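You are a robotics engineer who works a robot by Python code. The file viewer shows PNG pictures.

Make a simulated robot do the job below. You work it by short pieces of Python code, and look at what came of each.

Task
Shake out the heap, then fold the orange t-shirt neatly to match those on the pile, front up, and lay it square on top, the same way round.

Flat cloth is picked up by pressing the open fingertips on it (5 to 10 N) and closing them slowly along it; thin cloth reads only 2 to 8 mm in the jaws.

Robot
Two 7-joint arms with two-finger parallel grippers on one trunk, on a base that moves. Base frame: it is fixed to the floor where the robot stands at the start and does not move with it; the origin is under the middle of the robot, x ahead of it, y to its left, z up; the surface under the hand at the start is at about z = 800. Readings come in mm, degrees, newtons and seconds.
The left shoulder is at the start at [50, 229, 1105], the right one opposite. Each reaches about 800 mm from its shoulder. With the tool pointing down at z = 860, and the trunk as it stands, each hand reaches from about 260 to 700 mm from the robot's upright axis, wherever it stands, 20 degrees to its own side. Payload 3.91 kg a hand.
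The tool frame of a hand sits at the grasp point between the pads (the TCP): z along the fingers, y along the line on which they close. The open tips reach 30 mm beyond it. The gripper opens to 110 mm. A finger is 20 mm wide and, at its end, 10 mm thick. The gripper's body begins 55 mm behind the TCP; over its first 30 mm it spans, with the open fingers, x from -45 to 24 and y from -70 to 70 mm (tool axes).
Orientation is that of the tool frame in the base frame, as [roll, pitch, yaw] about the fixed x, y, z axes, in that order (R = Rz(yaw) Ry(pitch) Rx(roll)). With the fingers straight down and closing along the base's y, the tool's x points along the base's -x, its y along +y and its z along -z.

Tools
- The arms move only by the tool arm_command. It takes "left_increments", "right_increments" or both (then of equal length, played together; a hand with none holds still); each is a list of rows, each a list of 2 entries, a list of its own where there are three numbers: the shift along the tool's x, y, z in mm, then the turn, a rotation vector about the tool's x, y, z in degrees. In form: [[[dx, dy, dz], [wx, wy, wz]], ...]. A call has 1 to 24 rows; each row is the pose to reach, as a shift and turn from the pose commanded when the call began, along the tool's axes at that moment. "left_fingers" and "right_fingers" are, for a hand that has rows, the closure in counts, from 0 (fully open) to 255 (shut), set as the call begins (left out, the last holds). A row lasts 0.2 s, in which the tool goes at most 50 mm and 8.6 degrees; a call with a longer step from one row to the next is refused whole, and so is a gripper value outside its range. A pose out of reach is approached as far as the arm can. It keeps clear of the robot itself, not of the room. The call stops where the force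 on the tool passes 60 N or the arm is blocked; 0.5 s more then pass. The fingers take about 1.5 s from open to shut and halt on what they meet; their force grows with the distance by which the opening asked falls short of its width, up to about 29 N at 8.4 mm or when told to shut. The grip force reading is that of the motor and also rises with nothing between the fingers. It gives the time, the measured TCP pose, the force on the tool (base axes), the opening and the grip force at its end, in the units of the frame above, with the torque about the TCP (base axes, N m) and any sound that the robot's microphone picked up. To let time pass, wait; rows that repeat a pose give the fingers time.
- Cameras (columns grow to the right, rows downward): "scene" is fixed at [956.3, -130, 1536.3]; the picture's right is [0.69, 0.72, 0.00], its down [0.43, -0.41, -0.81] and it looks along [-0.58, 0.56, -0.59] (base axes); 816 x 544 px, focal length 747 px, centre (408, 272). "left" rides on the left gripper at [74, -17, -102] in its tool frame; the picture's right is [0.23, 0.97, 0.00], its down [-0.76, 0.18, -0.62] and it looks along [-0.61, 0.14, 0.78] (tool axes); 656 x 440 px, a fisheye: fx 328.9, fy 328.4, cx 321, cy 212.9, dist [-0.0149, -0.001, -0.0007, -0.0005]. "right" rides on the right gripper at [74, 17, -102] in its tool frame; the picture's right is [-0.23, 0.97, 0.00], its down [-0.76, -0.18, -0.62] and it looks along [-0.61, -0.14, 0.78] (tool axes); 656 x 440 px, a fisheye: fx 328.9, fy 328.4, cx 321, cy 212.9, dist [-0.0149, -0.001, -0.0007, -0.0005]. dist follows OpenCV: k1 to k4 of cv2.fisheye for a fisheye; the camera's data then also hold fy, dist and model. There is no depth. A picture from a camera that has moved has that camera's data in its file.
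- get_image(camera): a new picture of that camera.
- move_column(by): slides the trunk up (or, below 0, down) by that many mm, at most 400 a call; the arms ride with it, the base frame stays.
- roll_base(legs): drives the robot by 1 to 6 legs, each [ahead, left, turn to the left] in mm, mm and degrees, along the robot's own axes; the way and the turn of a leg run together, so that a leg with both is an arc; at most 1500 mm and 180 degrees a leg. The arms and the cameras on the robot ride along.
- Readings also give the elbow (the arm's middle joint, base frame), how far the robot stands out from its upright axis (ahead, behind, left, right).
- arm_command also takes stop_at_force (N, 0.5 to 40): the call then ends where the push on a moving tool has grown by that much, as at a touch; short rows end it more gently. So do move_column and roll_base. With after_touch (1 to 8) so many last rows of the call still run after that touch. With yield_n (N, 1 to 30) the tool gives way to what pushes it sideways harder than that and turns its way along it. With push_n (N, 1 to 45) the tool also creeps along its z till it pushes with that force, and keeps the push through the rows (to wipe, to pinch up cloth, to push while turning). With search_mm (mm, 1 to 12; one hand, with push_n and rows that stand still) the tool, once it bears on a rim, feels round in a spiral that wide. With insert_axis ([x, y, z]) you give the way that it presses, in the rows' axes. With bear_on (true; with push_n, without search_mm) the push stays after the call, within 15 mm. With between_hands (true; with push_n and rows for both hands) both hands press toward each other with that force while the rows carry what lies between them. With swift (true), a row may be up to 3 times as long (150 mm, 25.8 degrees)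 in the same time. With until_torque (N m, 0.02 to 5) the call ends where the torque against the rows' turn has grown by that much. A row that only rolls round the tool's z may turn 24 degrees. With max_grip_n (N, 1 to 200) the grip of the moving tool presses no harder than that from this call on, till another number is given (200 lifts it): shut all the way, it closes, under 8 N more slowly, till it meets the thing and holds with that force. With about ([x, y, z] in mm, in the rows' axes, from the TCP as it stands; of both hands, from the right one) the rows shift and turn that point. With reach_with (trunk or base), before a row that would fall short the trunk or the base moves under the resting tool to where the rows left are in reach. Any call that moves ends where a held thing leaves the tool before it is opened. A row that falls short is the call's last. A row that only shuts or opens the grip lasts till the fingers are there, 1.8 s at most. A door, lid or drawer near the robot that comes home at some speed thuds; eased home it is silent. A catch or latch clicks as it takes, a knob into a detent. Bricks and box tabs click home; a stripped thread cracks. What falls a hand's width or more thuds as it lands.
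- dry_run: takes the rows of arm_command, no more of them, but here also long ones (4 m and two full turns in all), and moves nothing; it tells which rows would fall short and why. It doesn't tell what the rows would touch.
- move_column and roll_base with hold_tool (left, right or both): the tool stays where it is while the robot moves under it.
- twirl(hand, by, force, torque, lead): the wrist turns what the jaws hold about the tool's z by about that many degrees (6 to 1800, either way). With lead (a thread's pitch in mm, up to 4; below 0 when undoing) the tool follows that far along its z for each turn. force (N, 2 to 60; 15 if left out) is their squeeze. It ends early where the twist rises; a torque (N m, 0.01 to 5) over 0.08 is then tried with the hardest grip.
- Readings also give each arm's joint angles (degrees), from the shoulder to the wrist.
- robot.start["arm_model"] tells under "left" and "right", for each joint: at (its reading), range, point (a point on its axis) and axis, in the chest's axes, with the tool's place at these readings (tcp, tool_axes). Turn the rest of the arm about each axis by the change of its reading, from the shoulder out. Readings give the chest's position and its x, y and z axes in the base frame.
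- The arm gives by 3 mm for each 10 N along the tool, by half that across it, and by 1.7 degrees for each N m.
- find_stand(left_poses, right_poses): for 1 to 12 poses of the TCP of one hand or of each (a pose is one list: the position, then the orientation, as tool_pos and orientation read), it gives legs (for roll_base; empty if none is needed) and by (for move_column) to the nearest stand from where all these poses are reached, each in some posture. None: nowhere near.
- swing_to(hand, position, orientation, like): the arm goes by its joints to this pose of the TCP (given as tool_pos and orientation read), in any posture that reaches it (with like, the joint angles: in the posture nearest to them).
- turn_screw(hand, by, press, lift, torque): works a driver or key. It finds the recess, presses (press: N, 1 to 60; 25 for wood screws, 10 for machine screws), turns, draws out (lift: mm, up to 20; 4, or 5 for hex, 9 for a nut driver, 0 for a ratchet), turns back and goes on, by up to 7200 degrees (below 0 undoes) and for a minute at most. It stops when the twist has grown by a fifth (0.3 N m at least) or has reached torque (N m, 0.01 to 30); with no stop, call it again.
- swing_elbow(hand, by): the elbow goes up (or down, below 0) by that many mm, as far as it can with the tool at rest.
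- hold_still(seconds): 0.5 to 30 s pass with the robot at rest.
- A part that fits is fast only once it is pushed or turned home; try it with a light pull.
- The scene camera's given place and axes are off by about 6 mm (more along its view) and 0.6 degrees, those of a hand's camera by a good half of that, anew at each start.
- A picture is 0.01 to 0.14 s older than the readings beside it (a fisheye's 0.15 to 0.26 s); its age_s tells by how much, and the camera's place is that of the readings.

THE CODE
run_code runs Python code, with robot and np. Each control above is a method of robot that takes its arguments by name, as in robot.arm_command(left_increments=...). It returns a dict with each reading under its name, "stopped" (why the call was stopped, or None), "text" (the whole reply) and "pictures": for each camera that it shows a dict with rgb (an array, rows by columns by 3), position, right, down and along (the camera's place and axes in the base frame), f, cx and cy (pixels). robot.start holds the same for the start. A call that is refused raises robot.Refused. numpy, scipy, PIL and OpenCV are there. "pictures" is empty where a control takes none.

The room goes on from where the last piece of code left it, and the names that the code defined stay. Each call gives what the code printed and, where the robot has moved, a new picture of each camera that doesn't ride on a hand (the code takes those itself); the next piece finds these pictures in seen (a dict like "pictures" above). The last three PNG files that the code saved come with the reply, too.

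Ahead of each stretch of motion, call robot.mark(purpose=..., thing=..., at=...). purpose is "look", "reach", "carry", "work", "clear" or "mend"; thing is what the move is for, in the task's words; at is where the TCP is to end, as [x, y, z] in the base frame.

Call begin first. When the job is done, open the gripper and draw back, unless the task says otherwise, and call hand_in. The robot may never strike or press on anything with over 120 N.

Request:
begin()

```text
The code runs in /workdir/runs/start0.
time: 0.0
left_tool_pos: [295.4, 364.6, 1129.7]
left_orientation: [-179.9, -0.4, 179.8]
left_force: [0.0, 0.0, 0.0]
left_moment: [0.0, 0.0, 0.0]
left_width: 110.0
left_gripper_force: 0.0
left_joint angles: [13.2, 119.3, 12.9, 116.7, 128.5, -99.3, 29.5]
left_elbow: [33.0, 497.0, 1260.8]
right_tool_pos: [416.9, 12.6, 1122.2]
right_orientation: [-180.0, 0.1, 180.0]
right_force: [0.0, 0.0, 0.0]
right_moment: [0.0, 0.0, 0.0]
right_width: 110.0
right_gripper_force: 0.0
right_joint angles: [105.8, 8.4, -71.6, 82.4, -76.2, 111.9, -100.8]
right_elbow: [346.0, -256.2, 1195.0]
trunk travel left (down, up): [-325.0, 178.0]
robot x, y, heading: [1.4, 1.0, -0.0]
stands out: [460.0, 300.0, 570.0, 320.0]
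chest position: [-0.1, -0.1, 1104.9]
chest axes: [[1.0, 0.0, 0.0], [0.0, 1.0, 0.0], [0.0, 0.0, 1.0]]
at 0 s; pictures: scene
```

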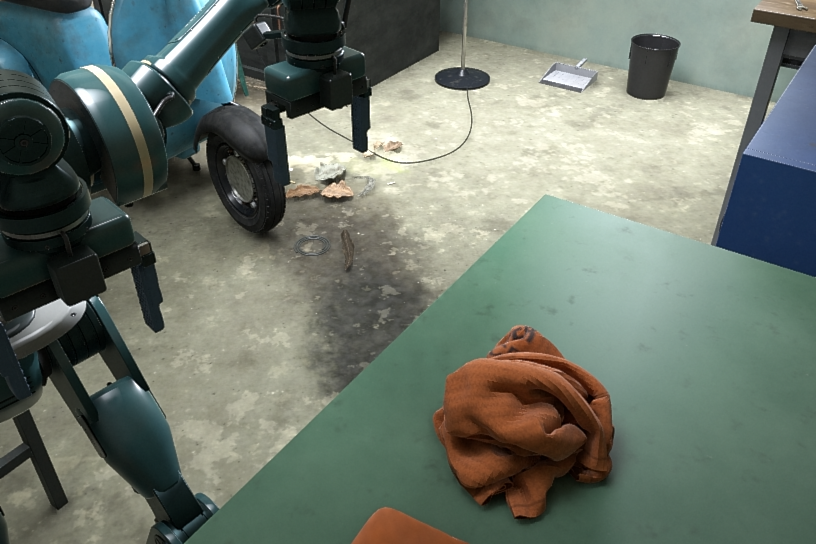

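```python
from PIL import Image
import json
print(robot.start.keys())
for c in ['left','right','scene']:
    r=robot.get_image(camera=c)
    p=r['pictures'][c]
    print(c,{k:v for k,v in p.items() if k!='rgb'})
    Image.fromarray(p['rgb']).save(f'{c}.png')
print(robot.start['arm_model'])
print(r.keys())
```

```text
dict_keys(['stopped', 'text', 'time', 'left_tool_pos', 'left_orientation', 'left_force', 'left_moment', 'left_width', 'left_gripper_force', 'left_joint angles', 'left_elbow', 'right_tool_pos', 'right_orientation', 'right_force', 'right_moment', 'right_width', 'right_gripper_force', 'right_joint angles', 'right_elbow', 'trunk travel left (down, up)', 'robot x, y, heading', 'stands out', 'chest position', 'chest axes', 'pictures', 'arm_model'])
left {'position': array([ 223.1,  348. , 1231.3]), 'right': array([-2.234e-01,  9.748e-01,  9.000e-04]), 'down': array([0.7673, 0.1753, 0.6168]), 'along': array([ 0.6012,  0.1385, -0.787 ]), 'f': 328.9, 'cx': 321.0, 'cy': 212.9, 'fy': 328.4, 'dist': array([-0.0149, -0.001 , -0.0007, -0.0005]), 'model': 'fisheye', 'age_s': 0.185}
right {'position': array([ 341.7,   29.7, 1223.2]), 'right': array([0.2282, 0.9736, 0.0021]), 'down': array([ 0.7604, -0.1795,  0.6242]), 'along': array([ 0.6082, -0.1409, -0.7812]), 'f': 328.9, 'cx': 321.0, 'cy': 212.9, 'fy': 328.4, 'dist': array([-0.0149, -0.001 , -0.0007, -0.0005]), 'model': 'fisheye', 'age_s': 0.187}
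scene {'position': array([ 956.3, -130. , 1536.3]), 'right': array([0.6945, 0.7195, 0.    ]), 'down': array([ 0.4252, -0.4104, -0.8068]), 'along': array([-0.5805,  0.5603, -0.5909]), 'f': 747.3, 'cx': 408.0, 'cy': 272.0, 'age_s': 0.115}
{'left': {'at': [13.25, 119.29, 12.91, 116.67, 128.52, -99.27, 29.55], 'range': [[-66.0, 170.0], [-23.0, 147.0], [-147.0, 147.0], [2.0, 144.0], [-164.0, 164.0], [-115.0, 115.0], [-172.0, 172.0]], 'point': [[50.0, 164.6, 0.0], [50.0, 229.0, 0.0], [39.6, 310.1, 44.3], [33.3, 497.2, 155.9], [121.8, 464.8, 183.0], [296.9, 365.0, 214.7], [296.5, 364.9, 159.7]], 'axis': [[0.0, -1.0, 0.0], [0.9734, 0.0, 0.2292], [0.1121, -0.8722, -0.4762], [0.4123, 0.4768, -0.7763], [-0.8582, 0.4892, -0.1554], [-0.4959, -0.8683, 0.0054], [0.0076, 0.0019, 1.0]], 'slides': [False, False, False, False, False, False, False], 'tcp': [295.5, 364.7, 24.7], 'tool_axes': [[-1.0, 0.0032, 0.0076], [0.0032, 1.0, -0.0019], [-0.0076, -0.0019, -1.0]]}, 'right': {'at': [105.83, 8.41, -71.58, 82.37, -76.25, 111.94, -100.78], 'range': [[-66.0, 170.0], [-23.0, 147.0], [-147.0, 147.0], [2.0, 144.0], [-164.0, 164.0], [-115.0, 115.0], [-172.0, 172.0]], 'point': [[50.0, -164.6, 0.0], [50.0, -229.0, 0.0], [138.5, -242.6, 25.1], [346.0, -255.5, 90.5], [381.3, -173.5, 130.9], [416.7, 12.3, 207.3], [416.8, 12.4, 152.3]], 'axis': [[0.0, -1.0, 0.0], [0.2728, 0.0, -0.9621], [0.9517, -0.1462, 0.2698], [-0.3032, -0.3127, 0.9002], [0.1731, 0.9108, 0.3747], [-0.9823, 0.1874, -0.0017], [0.0019, 0.0007, -1.0]], 'slides': [False, False, False, False, False, False, False], 'tcp': [417.0, 12.5, 17.3], 'tool_axes': [[-1.0, 0.0003, -0.0019], [0.0003, 1.0, 0.0007], [0.0019, 0.0007, -1.0]]}}
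dict_keys(['stopped', 'text', 'taken', 'pictures'])
at 0 s; pictures: left.png, right.png, scene.png
```

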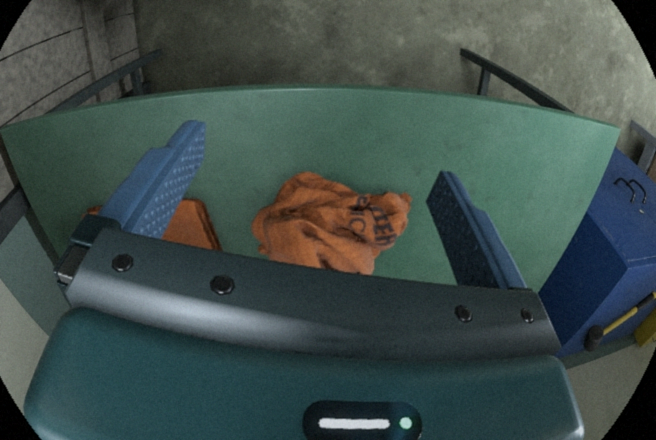

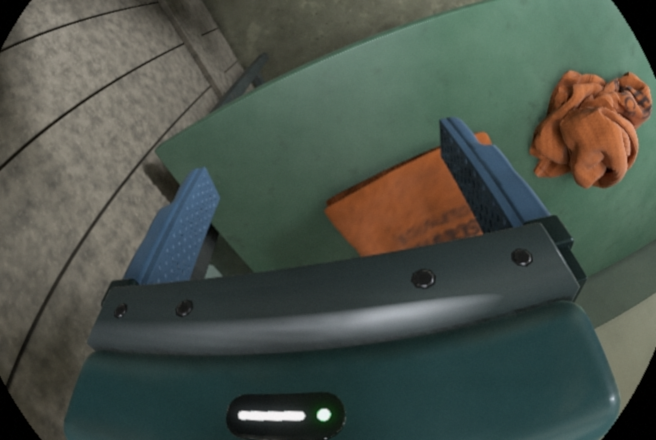

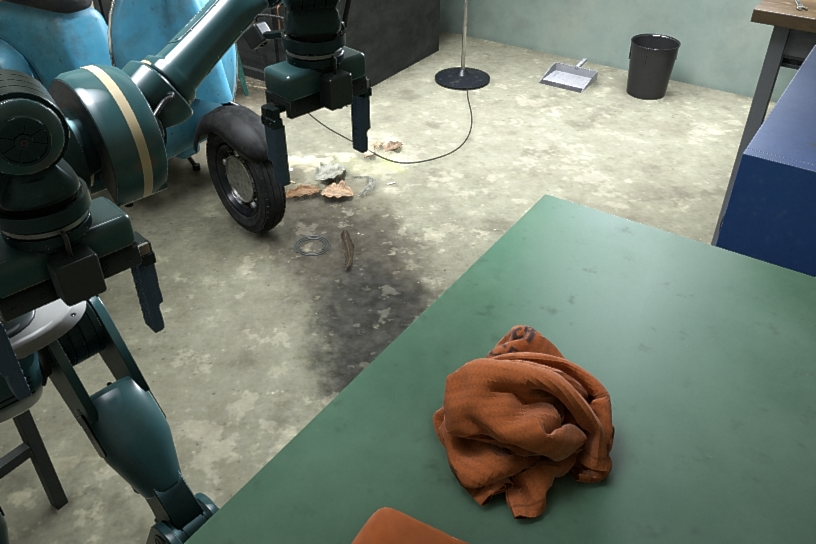

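```python
import cv2
from scipy.spatial.transform import Rotation as Rot
def proj(p,P):
    P=np.asarray(P,float); d=P-np.asarray(p['position'])
    x=d@np.asarray(p['right']); y=d@np.asarray(p['down']); z=d@np.asarray(p['along'])
    if p.get('model')=='fisheye':
        r=np.hypot(x,y); th=np.arctan2(r,z); k=p['dist']
        td=th*(1+k[0]*th**2+k[1]*th**4+k[2]*th**6+k[3]*th**8)
        s=td/np.maximum(r,1e-9)
        u=p['cx']+p['f']*x*s; v=p['cy']+p['fy']*y*s
        bad=th>1.45
    else:
        u=p['cx']+p['f']*x/z; v=p['cy']+p['f']*y/z; bad=z<=0
    u=np.where(bad,-1e4,u); v=np.where(bad,-1e4,v)
    return np.stack([u,v],-1)
def ray(p,uv):
    u,v=uv
    if p.get('model')=='fisheye':
        a=(u-p['cx'])/p['f']; b=(v-p['cy'])/p['fy']; td=np.hypot(a,b); th=td;k=p['dist']
        for _ in range(20): th=td/(1+k[0]*th**2+k[1]*th**4+k[2]*th**6+k[3]*th**8)
        s=np.sin(th)/max(td,1e-9); d=np.array([a*s,b*s,np.cos(th)])
    else:
        d=np.array([(u-p['cx'])/p['f'],(v-p['cy'])/p['f'],1.])
    w=d[0]*np.asarray(p['right'])+d[1]*np.asarray(p['down'])+d[2]*np.asarray(p['along'])
    return w/np.linalg.norm(w)
def onz(p,uv,z=800):
    w=ray(p,uv); o=np.asarray(p['position']); return o+w*(z-o[2])/w[2]
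def tri(obs):
    A=np.zeros((3,3));b=np.zeros(3)
    for p,uv in obs:
        w=ray(p,uv);M=np.eye(3)-np.outer(w,w);A+=M;b+=M@np.asarray(p['position'])
    X=np.linalg.solve(A,b)
    return X,[float(np.linalg.norm(proj(p,X)-uv)) for p,uv in obs]
def ortho(p,z=800,xr=(200,1100),yr=(-500,1000),s=1.0,grid=100):
    # up = +x, left = +y
    xs=np.arange(xr[1],xr[0],-1/s); ys=np.arange(yr[1],yr[0],-1/s)
    X,Y=np.meshgrid(xs,ys,indexing='ij'); P=np.stack([X,Y,np.full_like(X,z)],-1)
    uv=proj(p,P).astype(np.float32)
    im=cv2.remap(np.ascontiguousarray(p['rgb']),uv[...,0],uv[...,1],cv2.INTER_CUBIC)
    if grid:
        ov=im.copy()
        for x in range(int(np.ceil(xr[0]/grid))*grid,int(xr[1])+1,grid):
            r=int((xr[1]-x)*s); cv2.line(ov,(0,r),(im.shape[1],r),(255,255,255),1)
        for y in range(int(np.ceil(yr[0]/grid))*grid,int(yr[1])+1,grid):
            c=int((yr[1]-y)*s); cv2.line(ov,(c,0),(c,im.shape[0]),(255,255,255),1)
        im=cv2.addWeighted(im,0.75,ov,0.25,0)
        for x in range(int(np.ceil(xr[0]/grid))*grid,int(xr[1])+1,grid):
            cv2.putText(im,str(x),(2,int((xr[1]-x)*s)-2),0,0.4,(255,255,0),1)
        for y in range(int(np.ceil(yr[0]/grid))*grid,int(yr[1])+1,grid):
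            cv2.putText(im,str(y),(int((yr[1]-y)*s)+2,12),0,0.4,(255,255,0),1)
    return im
def save(im,n): Image.fromarray(im).save(n)
def pic(c): return robot.get_image(camera=c)['pictures'][c]
P0={c:pic(c) for c in ['left','right','scene']}
for c in P0: save(ortho(P0[c],s=0.8,xr=(100,1200),yr=(-600,1100)),f'o_{c}.png')
```

```text
at 0 s; pictures: o_left.png, o_right.png, o_scene.png
```

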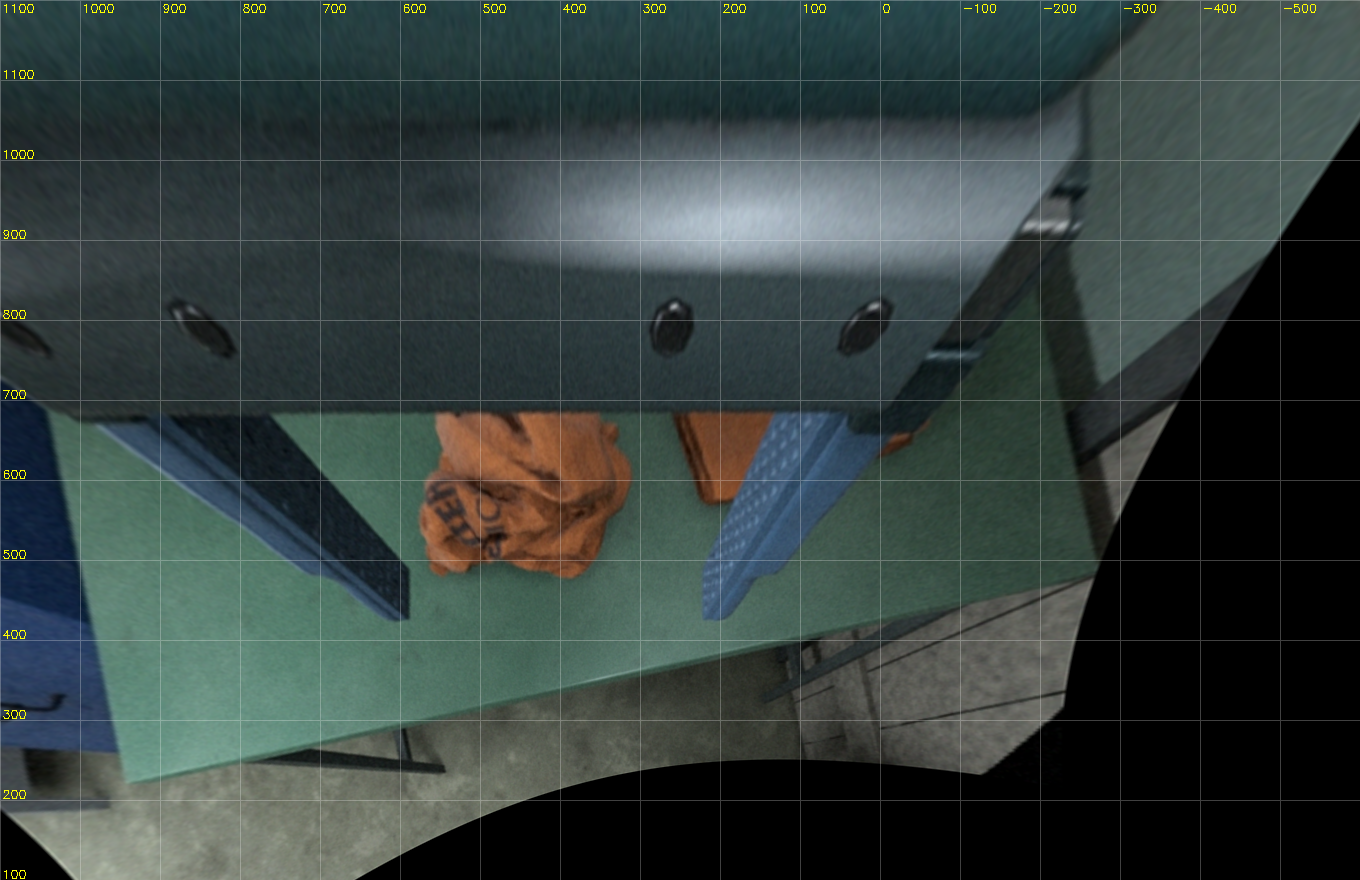

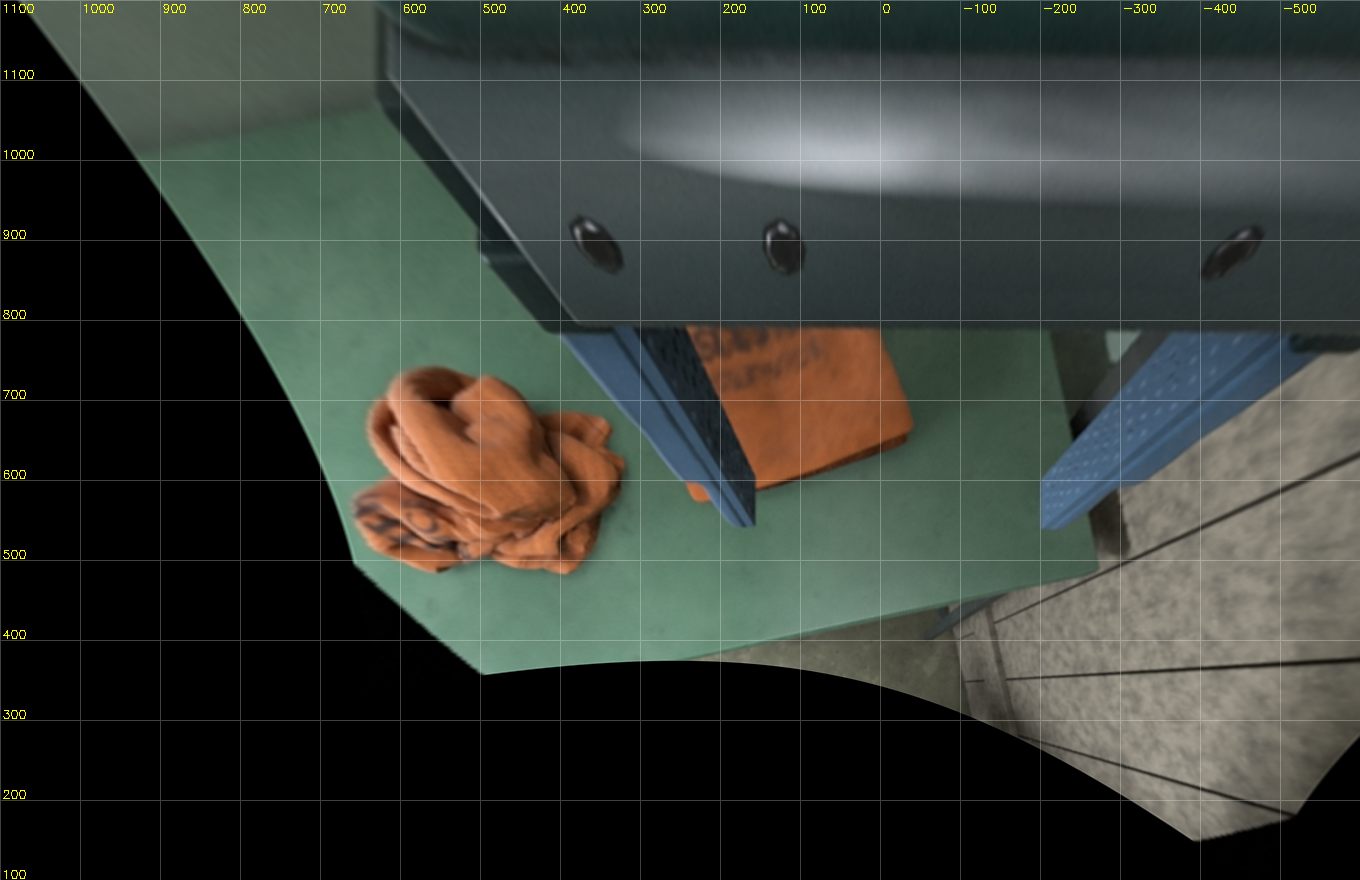

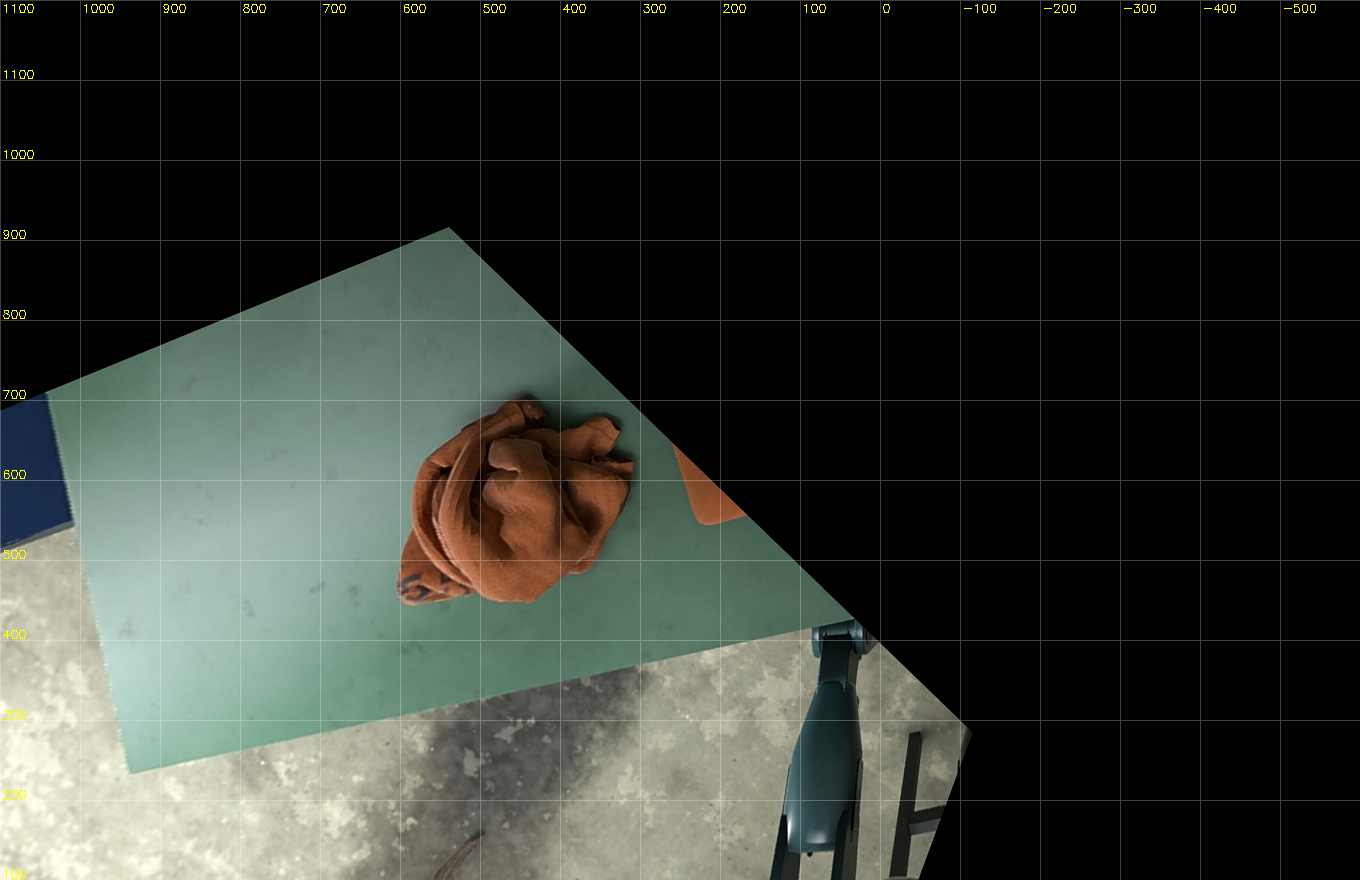

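```python
S=dict(robot.start)
def upd(r):
    for k,v in r.items():
        if k not in('pictures',): S[k]=v
    return r
def Rof(o): return Rot.from_euler('xyz',o,degrees=True)
def pose(h): return np.array(S[h+'_tool_pos'],float),Rof(S[h+'_orientation'])
def down(yaw=0,tilt=0,roll=0):
    # fingers down, closing along y turned by yaw; tilt>0: fingers point ahead; roll>0: fingers point to the left
    return Rot.from_euler('z',yaw,degrees=True)*Rot.from_euler('x',roll,degrees=True)*Rot.from_euler('y',-tilt,degrees=True)*Rof([180,0,180])
def rows_from(h,poses):
    p0,R0=pose(h); out=[]
    for p,R in poses:
        out.append([[float(v) for v in R0.inv().apply(np.asarray(p,float)-p0)],[float(v) for v in (R0.inv()*R).as_rotvec(degrees=True)]])
    return out
def show(r=None):
    r=r or S
    for h in('left','right'):
        print(h,np.round(r[h+'_tool_pos'],1),np.round(r[h+'_orientation'],1),'F',r[h+'_force'],'w',r[h+'_width'],'g',r[h+'_gripper_force'],'J',r[h+'_joint angles'])
    print('t',r['time'],'stopped',r.get('stopped'),'base',r['robot x, y, heading'],'chest',r['chest position'],'out',r['stands out'])
for uv in [(462,50),(484,62),(160,52),(140,62)]: print(onz(P0['left'],uv,0))
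print(tri([(P0['left'],(619,127)),(P0['scene'],(547,195))]))
print(tri([(P0['left'],(1,127)),(P0['right'],(155,149))]))
r=robot.dry_run(right_increments=rows_from('right',[([600,60,1130],down(18,-10))]))
print(r['text'])
```

```text
[262.94395229 916.41675281   0.        ]
[ 273.41026296 1026.9038684     0.        ]
[ 520.25922178 -231.99818554    0.        ]
[ 568.38145938 -324.5463206     0.        ]
(array([220.30576067, 963.7922681 , 780.5637055 ]), [0.6526452372599693, 0.6406322376313257])
(array([ 489.11042732, -278.96607791,  788.29360714]), [0.7154593718492669, 0.9196867915309088])
right hand would fall short: row 1 (row 1: joint 2, 6 at its end (1 is at the shoulder); short by 70.0 mm and 7.0 degrees; no clear posture reaches the last pose from here; it does with the base 71.0 mm ahead and 71.0 to the left and the trunk moved by 150.0; with reach_with the robot looks for a place from which the rows are in reach)
at 0 s; pictures: scene
```

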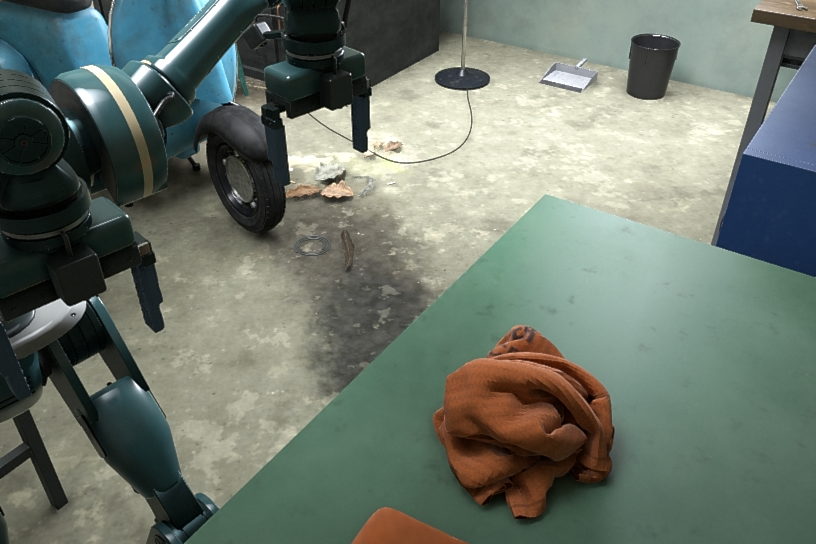

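```python
robot.mark(purpose='reach',thing='the heap (squaring up to the table, passing over the pile)',at=[548,120,1270])
r=upd(robot.move_column(by=150))
r=upd(robot.roll_base(legs=[[140,20,12]])); show(); print(r['text'])
P1={c:pic(c) for c in ['left','right']}
save(P1['right']['rgb'],'right.png')
save(ortho(P1['right'],z=825,s=1.6,xr=(450,1100),yr=(-250,450)),'o_right.png')
save(ortho(P1['left'],z=800,s=0.8,xr=(100,1200),yr=(-400,1200)),'o_left.png')
```

```text
left [ 345.9  451.2 1279.5] [-179.9   -0.4 -168.3] F [-0.3, 0.0, 0.1] w 110.0 g 0.1 J [13.3, 119.3, 12.8, 116.8, 128.5, -99.2, 29.6]
right [ 537.6  131.6 1272. ] [ 1.799e+02  1.000e-01 -1.681e+02] F [-0.1, -0.3, 0.1] w 110.0 g 0.1 J [105.7, 8.4, -71.5, 82.4, -76.4, 112.0, -100.7]
t 4.3 stopped None base [135.7, 36.0, 11.9] chest [132.2, 33.5, 1255.4] out [460.0, 300.0, 570.0, 320.0]
time: 4.3
left_tool_pos: [345.9, 451.2, 1279.5]
left_orientation: [-179.9, -0.4, -168.3]
left_force: [-0.3, 0.0, 0.1]
left_moment: [-0.01, -0.04, 0.0]
left_width: 110.0
left_gripper_force: 0.1
left_joint angles: [13.3, 119.3, 12.8, 116.8, 128.5, -99.2, 29.6]
left_elbow: [62.9, 527.0, 1411.0]
right_tool_pos: [537.6, 131.6, 1272.0]
right_orientation: [179.9, 0.1, -168.1]
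right_force: [-0.1, -0.3, 0.1]
right_moment: [0.04, -0.01, 0.0]
right_width: 110.0
right_gripper_force: 0.1
right_joint angles: [105.7, 8.4, -71.5, 82.4, -76.4, 112.0, -100.7]
right_elbow: [523.9, -145.0, 1344.9]
trunk travel left (down, up): [-475.0, 28.0]
robot x, y, heading: [135.7, 36.0, 11.9]
stands out: [460.0, 300.0, 570.0, 320.0]
chest position: [132.2, 33.5, 1255.4]
chest axes: [[0.9785, 0.2064, 0.0005], [-0.2064, 0.9785, 0.0002], [-0.0004, -0.0003, 1.0]]
at 4 s; pictures: scene, right.png, o_right.png, o_left.png
```

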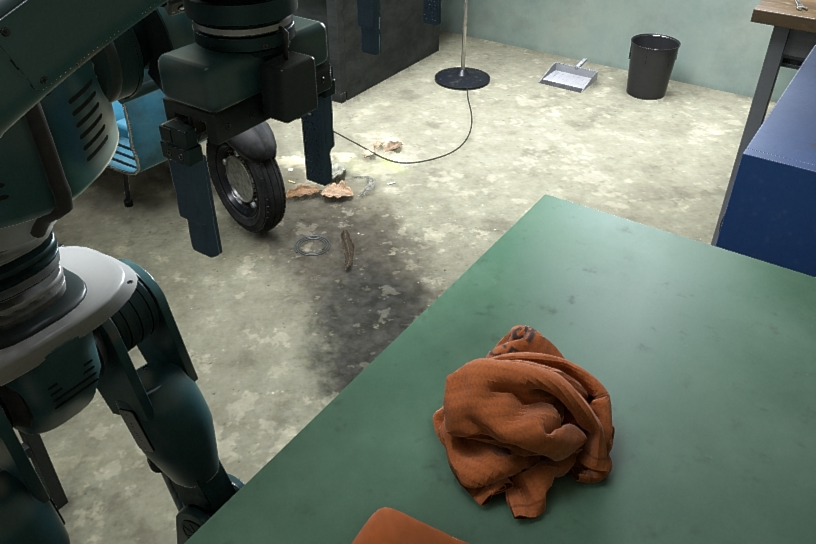

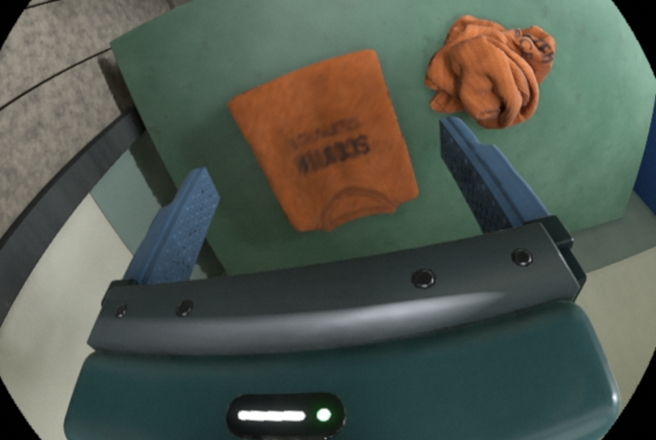

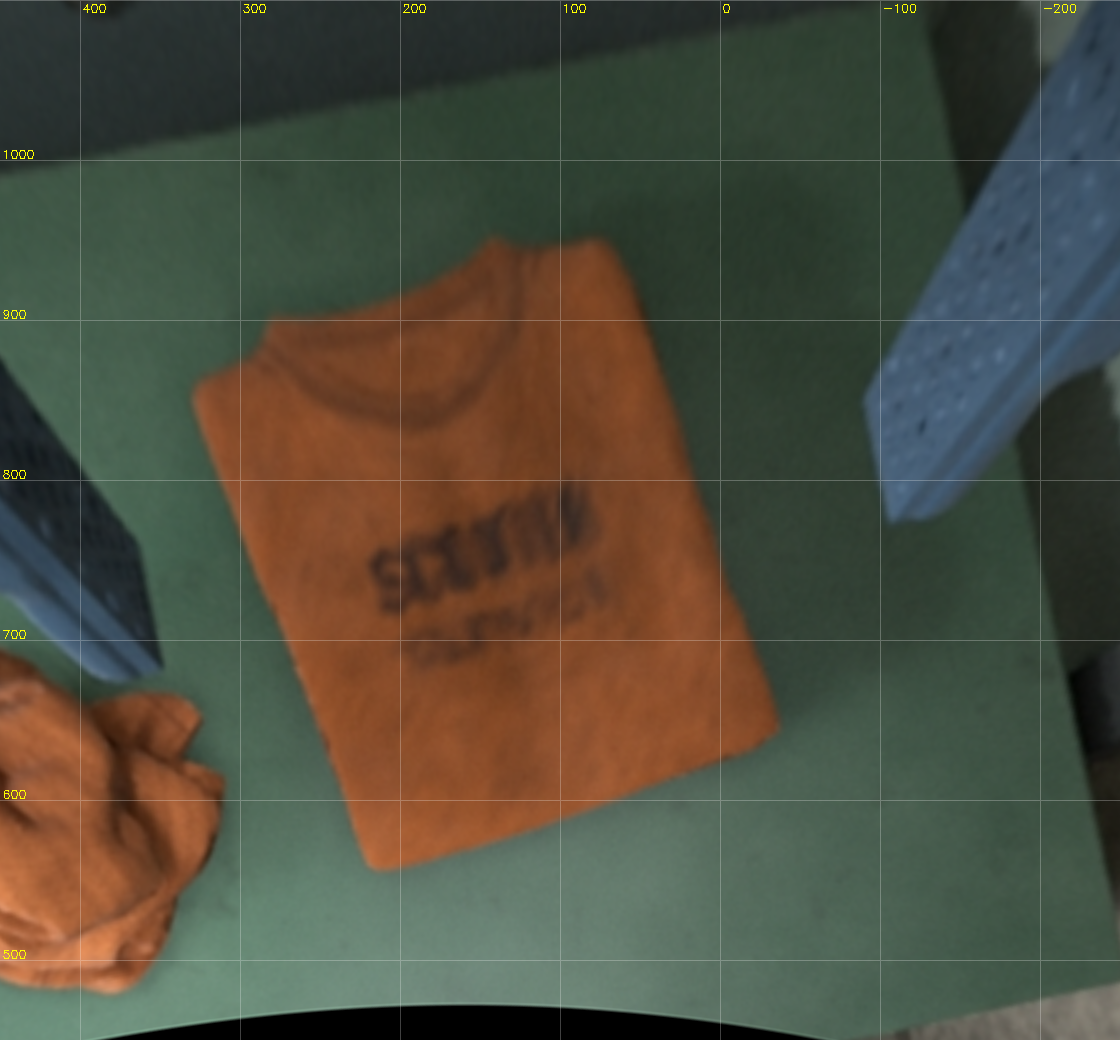

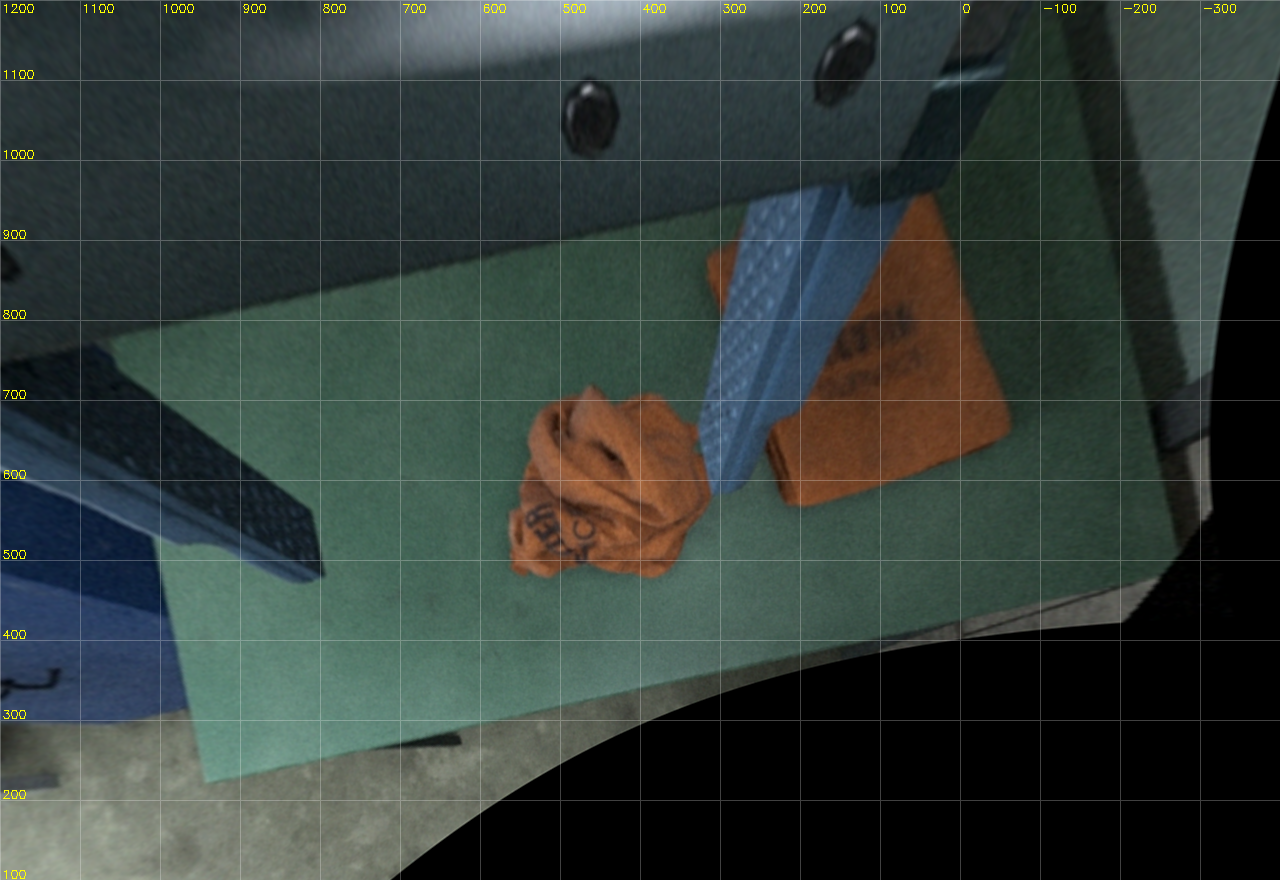

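```python
import time,datetime
def avg(c,n=4):
    ps=[pic(c) for _ in range(n)]
    p=dict(ps[-1]); p['rgb']=np.mean([q['rgb'].astype(float) for q in ps],0).round().astype(np.uint8); return p
def crop(p,x0,y0,x1,y1,k=4,g=1.0,tick=20):
    im=cv2.resize(p['rgb'][y0:y1,x0:x1],None,fx=k,fy=k,interpolation=cv2.INTER_CUBIC)
    im=(255*(im/255.)**g).astype(np.uint8)
    for x in range((x0//tick+1)*tick,x1,tick):
        c=int((x-x0+.5)*k); cv2.line(im,(c,0),(c,6),(255,255,0),1); cv2.putText(im,str(x),(c-12,18),0,0.4,(255,255,0),1)
    for y in range((y0//tick+1)*tick,y1,tick):
        c=int((y-y0+.5)*k); cv2.line(im,(0,c),(6,c),(255,255,0),1); cv2.putText(im,str(y),(8,c+4),0,0.4,(255,255,0),1)
    return im
P1={c:avg(c) for c in ['left','right','scene']}
save(crop(P1['scene'],410,310,640,535,4,0.7),'a.png')
save(crop(P1['right'],410,0,570,140,6,0.8),'b.png')
save(P1['left']['rgb'],'c.png')
```

```text
at 4 s; pictures: a.png, b.png, c.png
```

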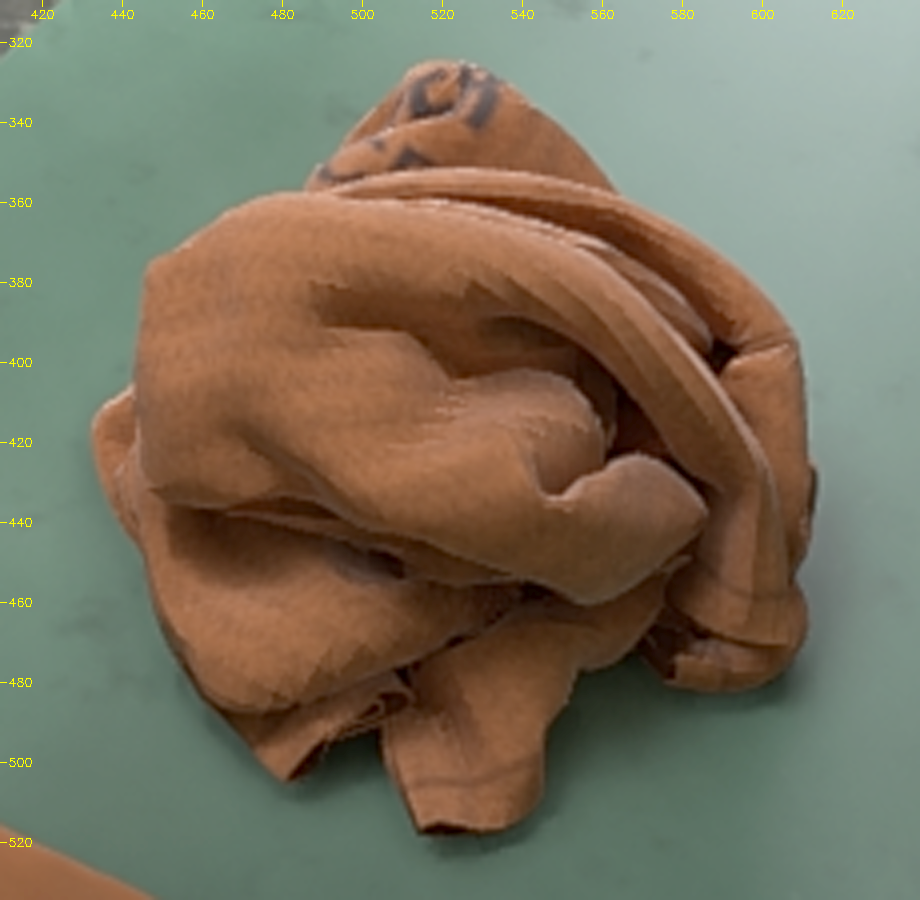

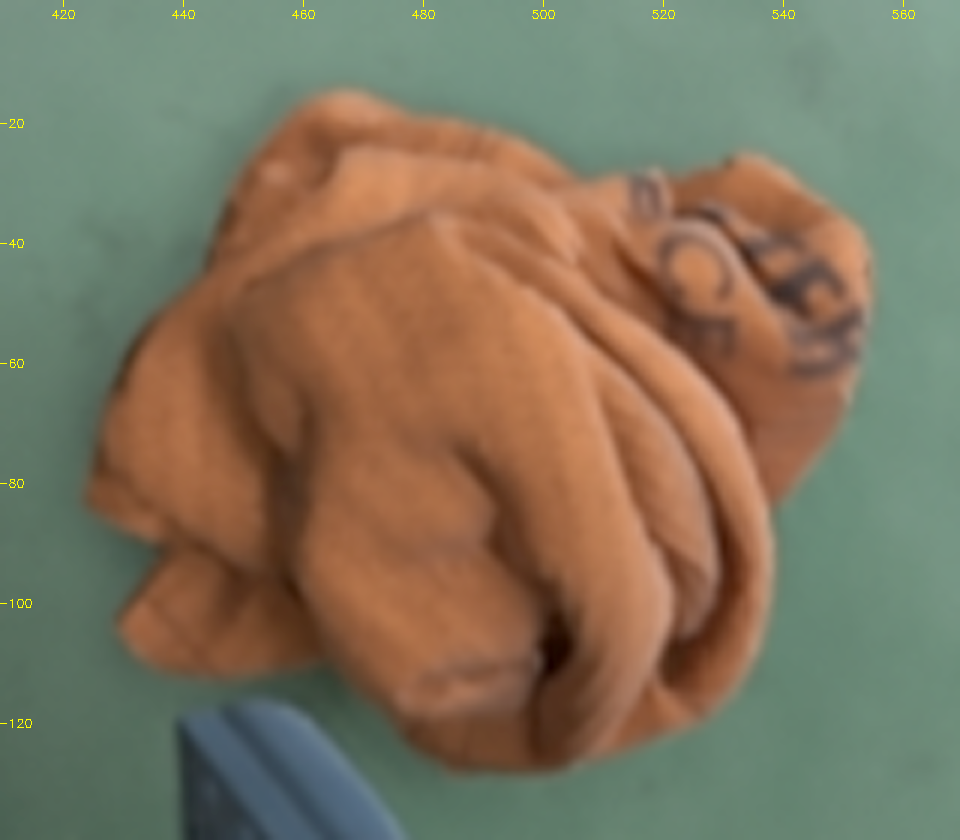

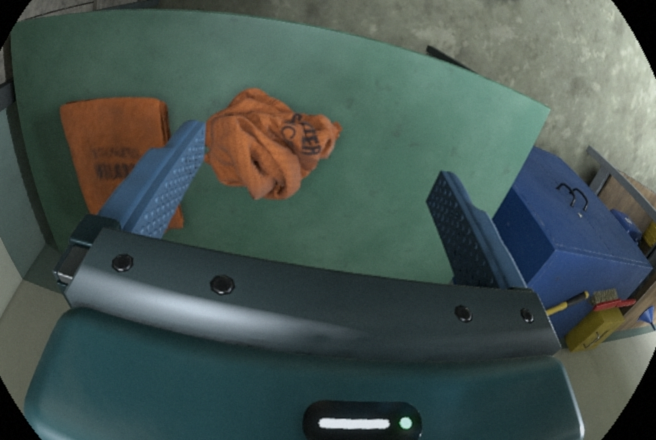

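```python
TH=12.0
RT=Rot.from_euler('z',TH,degrees=True)
def T(u,v,z): return RT.apply([u,v,z])
def toT(p): return RT.inv().apply(p)
def dn(yaw=0,tilt=0,roll=0): return down(yaw+TH,tilt,roll)
ZT=797
def orthoT(p,z=None,ur=(350,1200),vr=(-380,900),s=1.0,grid=100,g=0.8):
    z=ZT if z is None else z
    q=dict(p)
    for k in('position','right','down','along'): q[k]=toT(np.array(p[k],float))
    q['rgb']=(255*(p['rgb']/255.)**g).astype(np.uint8)
    return ortho(q,z,ur,vr,s,grid)
def triT(obs):
    X,e=tri(obs); return np.round(toT(X),1),np.round(e,1)
def onT(p,uv,z=None): return np.round(toT(onz(p,uv,ZT if z is None else z)),1)
print('sleeve/hem corner',triT([(P1['scene'],(513,516)),(P1['right'],(429,104))]))
print('corner2',triT([(P1['scene'],(481,504)),(P1['right'],(424,82))]))
print('top',triT([(P1['scene'],(447,378)),(P1['right'],(481,35))]))
print('hem',triT([(P1['scene'],(604,468)),(P1['right'],(503,127))]))
for uv in [(595,468),(580,465),(607,468),(600,430),(570,390),(525,505)]:
    print(uv,[onT(P1['scene'],uv,z) for z in (800,820,840)])
for uv in [(200,420),(160,290),(137,280)]:
    w=toT(ray(P1['scene'],uv)); o=toT(P1['scene']['position'])
    print(uv,[np.round(o+w*(vv-o[1])/w[1]) for vv in (100,150,200)])
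save(orthoT(P1['scene'],z=820,ur=(520,850),vr=(120,500),s=2.4,grid=50),'a.png')
save(orthoT(P1['right'],z=820,ur=(520,850),vr=(120,500),s=2.4,grid=50),'b.png')
save(orthoT(P1['left'],z=820,ur=(520,850),vr=(120,500),s=2.4,grid=50),'c.png')
```

```text
sleeve/hem corner (array([714. , 185.2, 799. ]), array([3.4, 2.1]))
corner2 (array([672.2, 183.1, 790.7]), array([2.3, 1.4]))
top (array([573.2, 263.6, 880. ]), array([3.3, 2.6]))
hem (array([777.2, 330.5, 798.9]), array([16.1,  9.5]))
(595, 468) [array([764.1, 298.1, 800. ]), array([768.1, 281.2, 820. ]), array([772. , 264.2, 840. ])]
(580, 465) [array([747. , 292.1, 800. ]), array([751.4, 275.4, 820. ]), array([755.8, 258.6, 840. ])]
(607, 468) [array([776.4, 306.4, 800. ]), array([779.9, 289.2, 820. ]), array([783.5, 272. , 840. ])]
(600, 430) [array([745.5, 359.5, 800. ]), array([749.9, 340.9, 820. ]), array([754.3, 322.2, 840. ])]
(570, 390) [array([683.4, 404.5, 800. ]), array([689.6, 384.7, 820. ]), array([695.7, 364.9, 840. ])]
(525, 505) [array([717.4, 201.6, 800. ]), array([722.6, 187.2, 820. ]), array([727.8, 172.9, 840. ])]
(200, 420) [array([277., 100., 768.]), array([203., 150., 677.]), array([129., 200., 587.])]
(160, 290) [array([259., 100., 985.]), array([183., 150., 920.]), array([107., 200., 855.])]
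(137, 280) [array([216., 100., 982.]), array([135., 150., 917.]), array([ 54., 200., 852.])]
at 4 s; pictures: a.png, b.png, c.png
```

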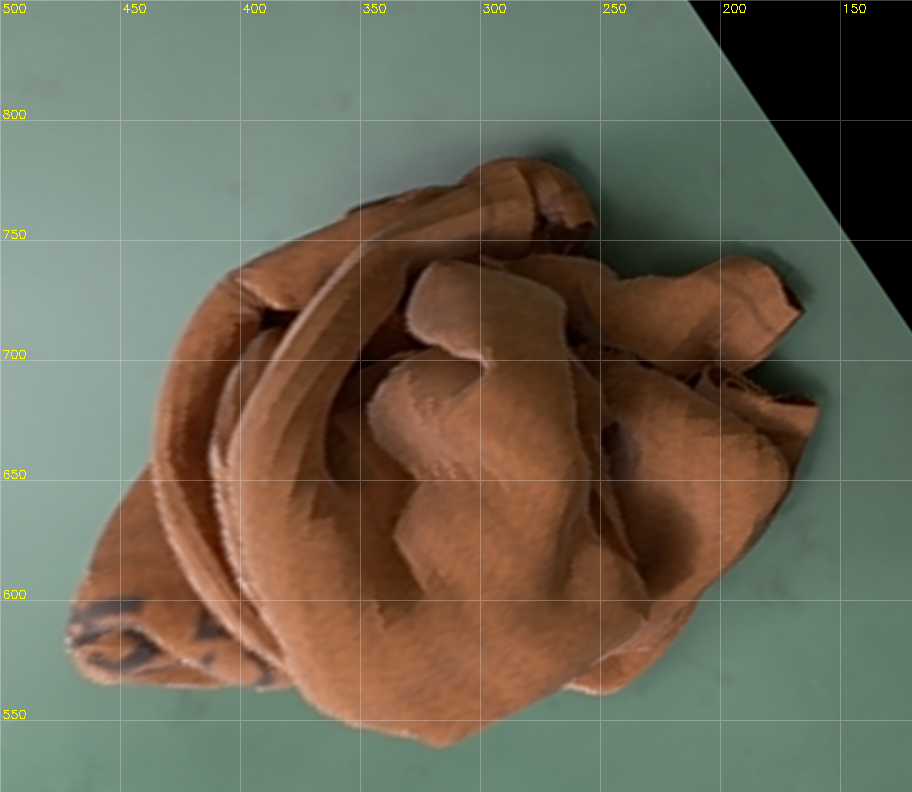

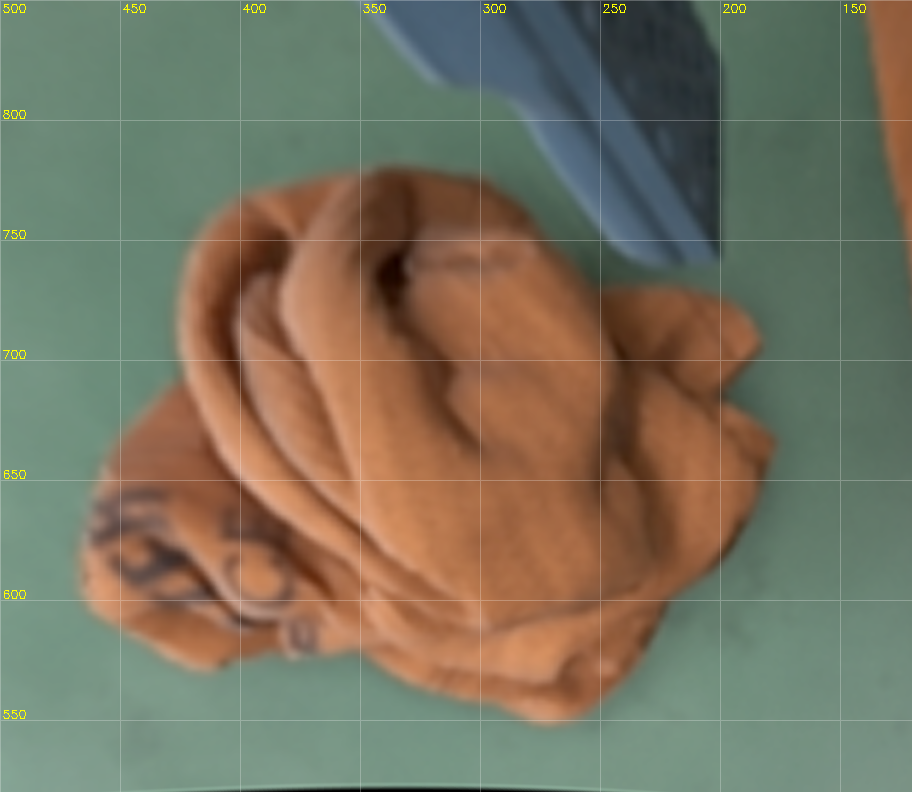

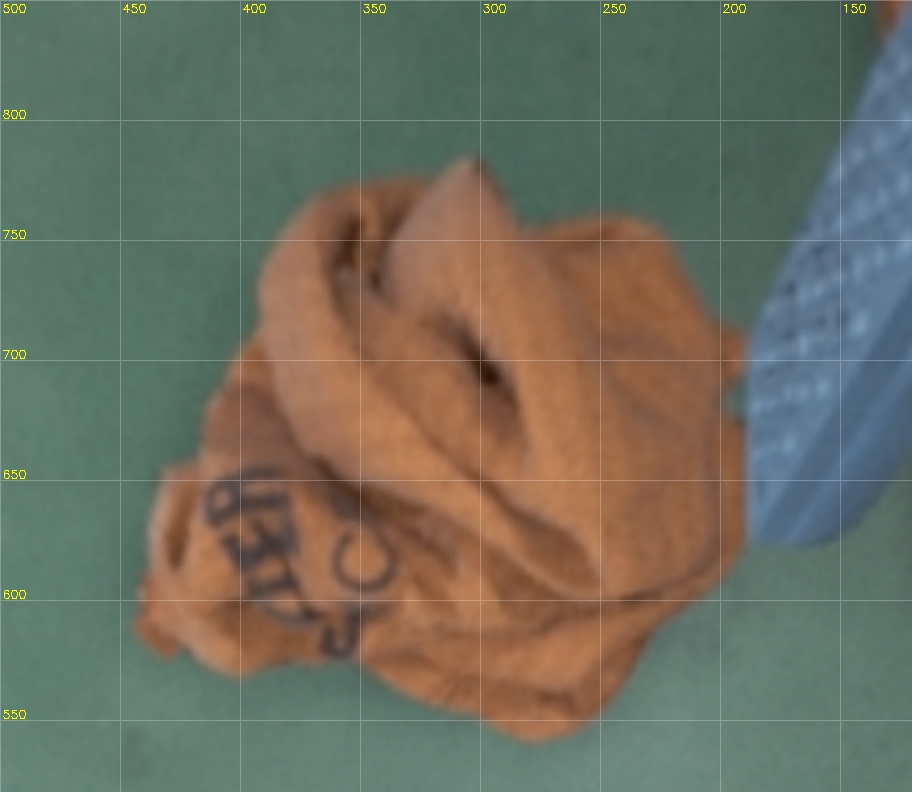

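```python
from scipy.interpolate import PchipInterpolator
from scipy.spatial.transform import RotationSpline
def cnt(w): return int(round(np.clip(255*(1-w/110.),0,255)))
def plan(wl=None,wr=None,step=45,rot=8.0,ease=True,nmin=1,ts=None):
    # wl, wr: lists of (pos in base frame, Rot); same length if both
    W={}
    if wl: W['left']=[pose('left')]+[(np.asarray(p,float),R) for p,R in wl]
    if wr: W['right']=[pose('right')]+[(np.asarray(p,float),R) for p,R in wr]
    n=len(next(iter(W.values())))
    seg=np.zeros(n-1)
    for h,w in W.items():
        assert len(w)==n
        for i in range(n-1):
            seg[i]=max(seg[i],np.linalg.norm(w[i+1][0]-w[i][0])/step,np.degrees((w[i][1].inv()*w[i+1][1]).magnitude())/rot,0.05)
    t=np.r_[0,np.cumsum(seg)]
    F={}
    for h,w in W.items():
        R0=w[0][1]
        rv=[np.zeros(3)]
        for _,R in w[1:]:
            a=(R*R0.inv()).as_rotvec(); m=np.linalg.norm(a)
            if m>1e-6:
                b=a*(m-2*np.pi)/m
                if np.linalg.norm(b-rv[-1])<np.linalg.norm(a-rv[-1]): a=b
            rv.append(a)
        F[h]=(PchipInterpolator(t,np.array([p for p,_ in w])),PchipInterpolator(t,np.array(rv)),R0)
    N=max(nmin,int(np.ceil(t[-1])))
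    while True:
        s=np.arange(N+1)/N
        if ease and N>=4:
            v=np.ones(N); v[0]=v[-1]=0.55; s=np.r_[0,np.cumsum(v)]/v.sum()
        out={};ok=True
        for h,(fp,fr,R0) in F.items():
            ps=fp(s*t[-1]); Rs=[Rot.from_rotvec(a)*R0 for a in fr(s*t[-1])]
            if np.linalg.norm(np.diff(ps,axis=0),axis=1).max()>step*1.08 or max(np.degrees((Rs[i].inv()*Rs[i+1]).magnitude()) for i in range(N))>rot*1.05: ok=False
            out[h]=list(zip(ps[1:],Rs[1:]))
        if ok: return out
        N+=1
def dry(pl):
    N=len(next(iter(pl.values()))); idx=sorted(set(np.linspace(0,N-1,min(N,24)).round().astype(int)))
    r=robot.dry_run(**{h+'_increments':rows_from(h,[pl[h][i] for i in idx]) for h in pl}); return r['text']
def run(pl,lw=None,rw=None,**kw):
    N=len(next(iter(pl.values()))); k=int(np.ceil(N/24)); r=None
    b=np.linspace(0,N,k+1).round().astype(int)
    for i in range(k):
        a={h+'_increments':rows_from(h,pl[h][b[i]:b[i+1]]) for h in pl}
        if i==0:
            if lw is not None: a['left_fingers']=cnt(lw)
            if rw is not None: a['right_fingers']=cnt(rw)
        r=upd(robot.arm_command(**a,**kw))
        extra=[l for l in r['text'].split('\n') if not any(l.startswith(x) for x in('time','left_','right_','trunk','robot x','stands','chest'))]
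        if extra: print('  >>',extra)
        if r['stopped']: print('STOPPED',r['stopped']); break
    return r
def st():
    for h in('left','right'):
        p,R=pose(h); RR=RT.inv()*R
        print(h,'T',np.round(toT(p),1),'z',np.round(RR.apply([0,0,1]),2),'y',np.round(RR.apply([0,1,0]),2),'F',np.round(toT(S[h+'_force']),1),'w',S[h+'_width'],'g',S[h+'_gripper_force'],'J',np.round(S[h+'_joint angles']).astype(int),'el',np.round(toT(S[h+'_elbow'])))
    b=S['robot x, y, heading']; print('t',S['time'],'base T',np.round(toT([b[0],b[1],0])[:2]),round(b[2]-TH,1),'chest z',S['chest position'][2],'out',S['stands out'])
def base_to(u,v,yaw=0,**kw):
    b=S['robot x, y, heading']; d=T(u,v,0)-np.array([b[0],b[1],0]); d=Rot.from_euler('z',-b[2],degrees=True).apply(d)
    dy=TH+yaw-b[2]
    if abs(dy)>0.01:
        # leg is an arc: chord = rot(dy/2) * leg * sinc
        a=np.radians(dy); d=Rot.from_euler('z',-a/2).apply(d)/(np.sin(a/2)/(a/2))
    r=upd(robot.roll_base(legs=[[float(d[0]),float(d[1]),float(dy)]],**kw))
    if r['stopped']: print('STOPPED',r['stopped'])
    return r
print('scooter wheel',onT(P1['scene'],(262,232),0),'stool',onT(P1['scene'],(58,508),0))
robot.mark(purpose='reach',thing='the heap',at=T(450,680,1279).tolist())
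r=base_to(180,310); st()
```

```text
scooter wheel [-861.4 1316.8    0. ] stool [-427.1  131.9    0. ]
left T [ 472.6  675.4 1279.3] z [-0.01 -0.   -1.  ] y [ 0.01  1.   -0.  ] F [-0.3  0.3 -0.1] w 110.0 g 0.0 J [ 13 119  13 117 128 -99  30] el [ 211.  808. 1411.]
right T [ 593.6  323.4 1272.3] z [ 0. -0. -1.] y [0. 1. 0.] F [ 0.1  0.1 -0.1] w 110.0 g 0.0 J [ 106    8  -72   82  -76  112 -101] el [ 522.   56. 1345.]
t 7.9 base T [175. 309.] -0.1 chest z 1255.2 out [460.0, 300.0, 570.0, 320.0]
at 8 s; pictures: scene
```

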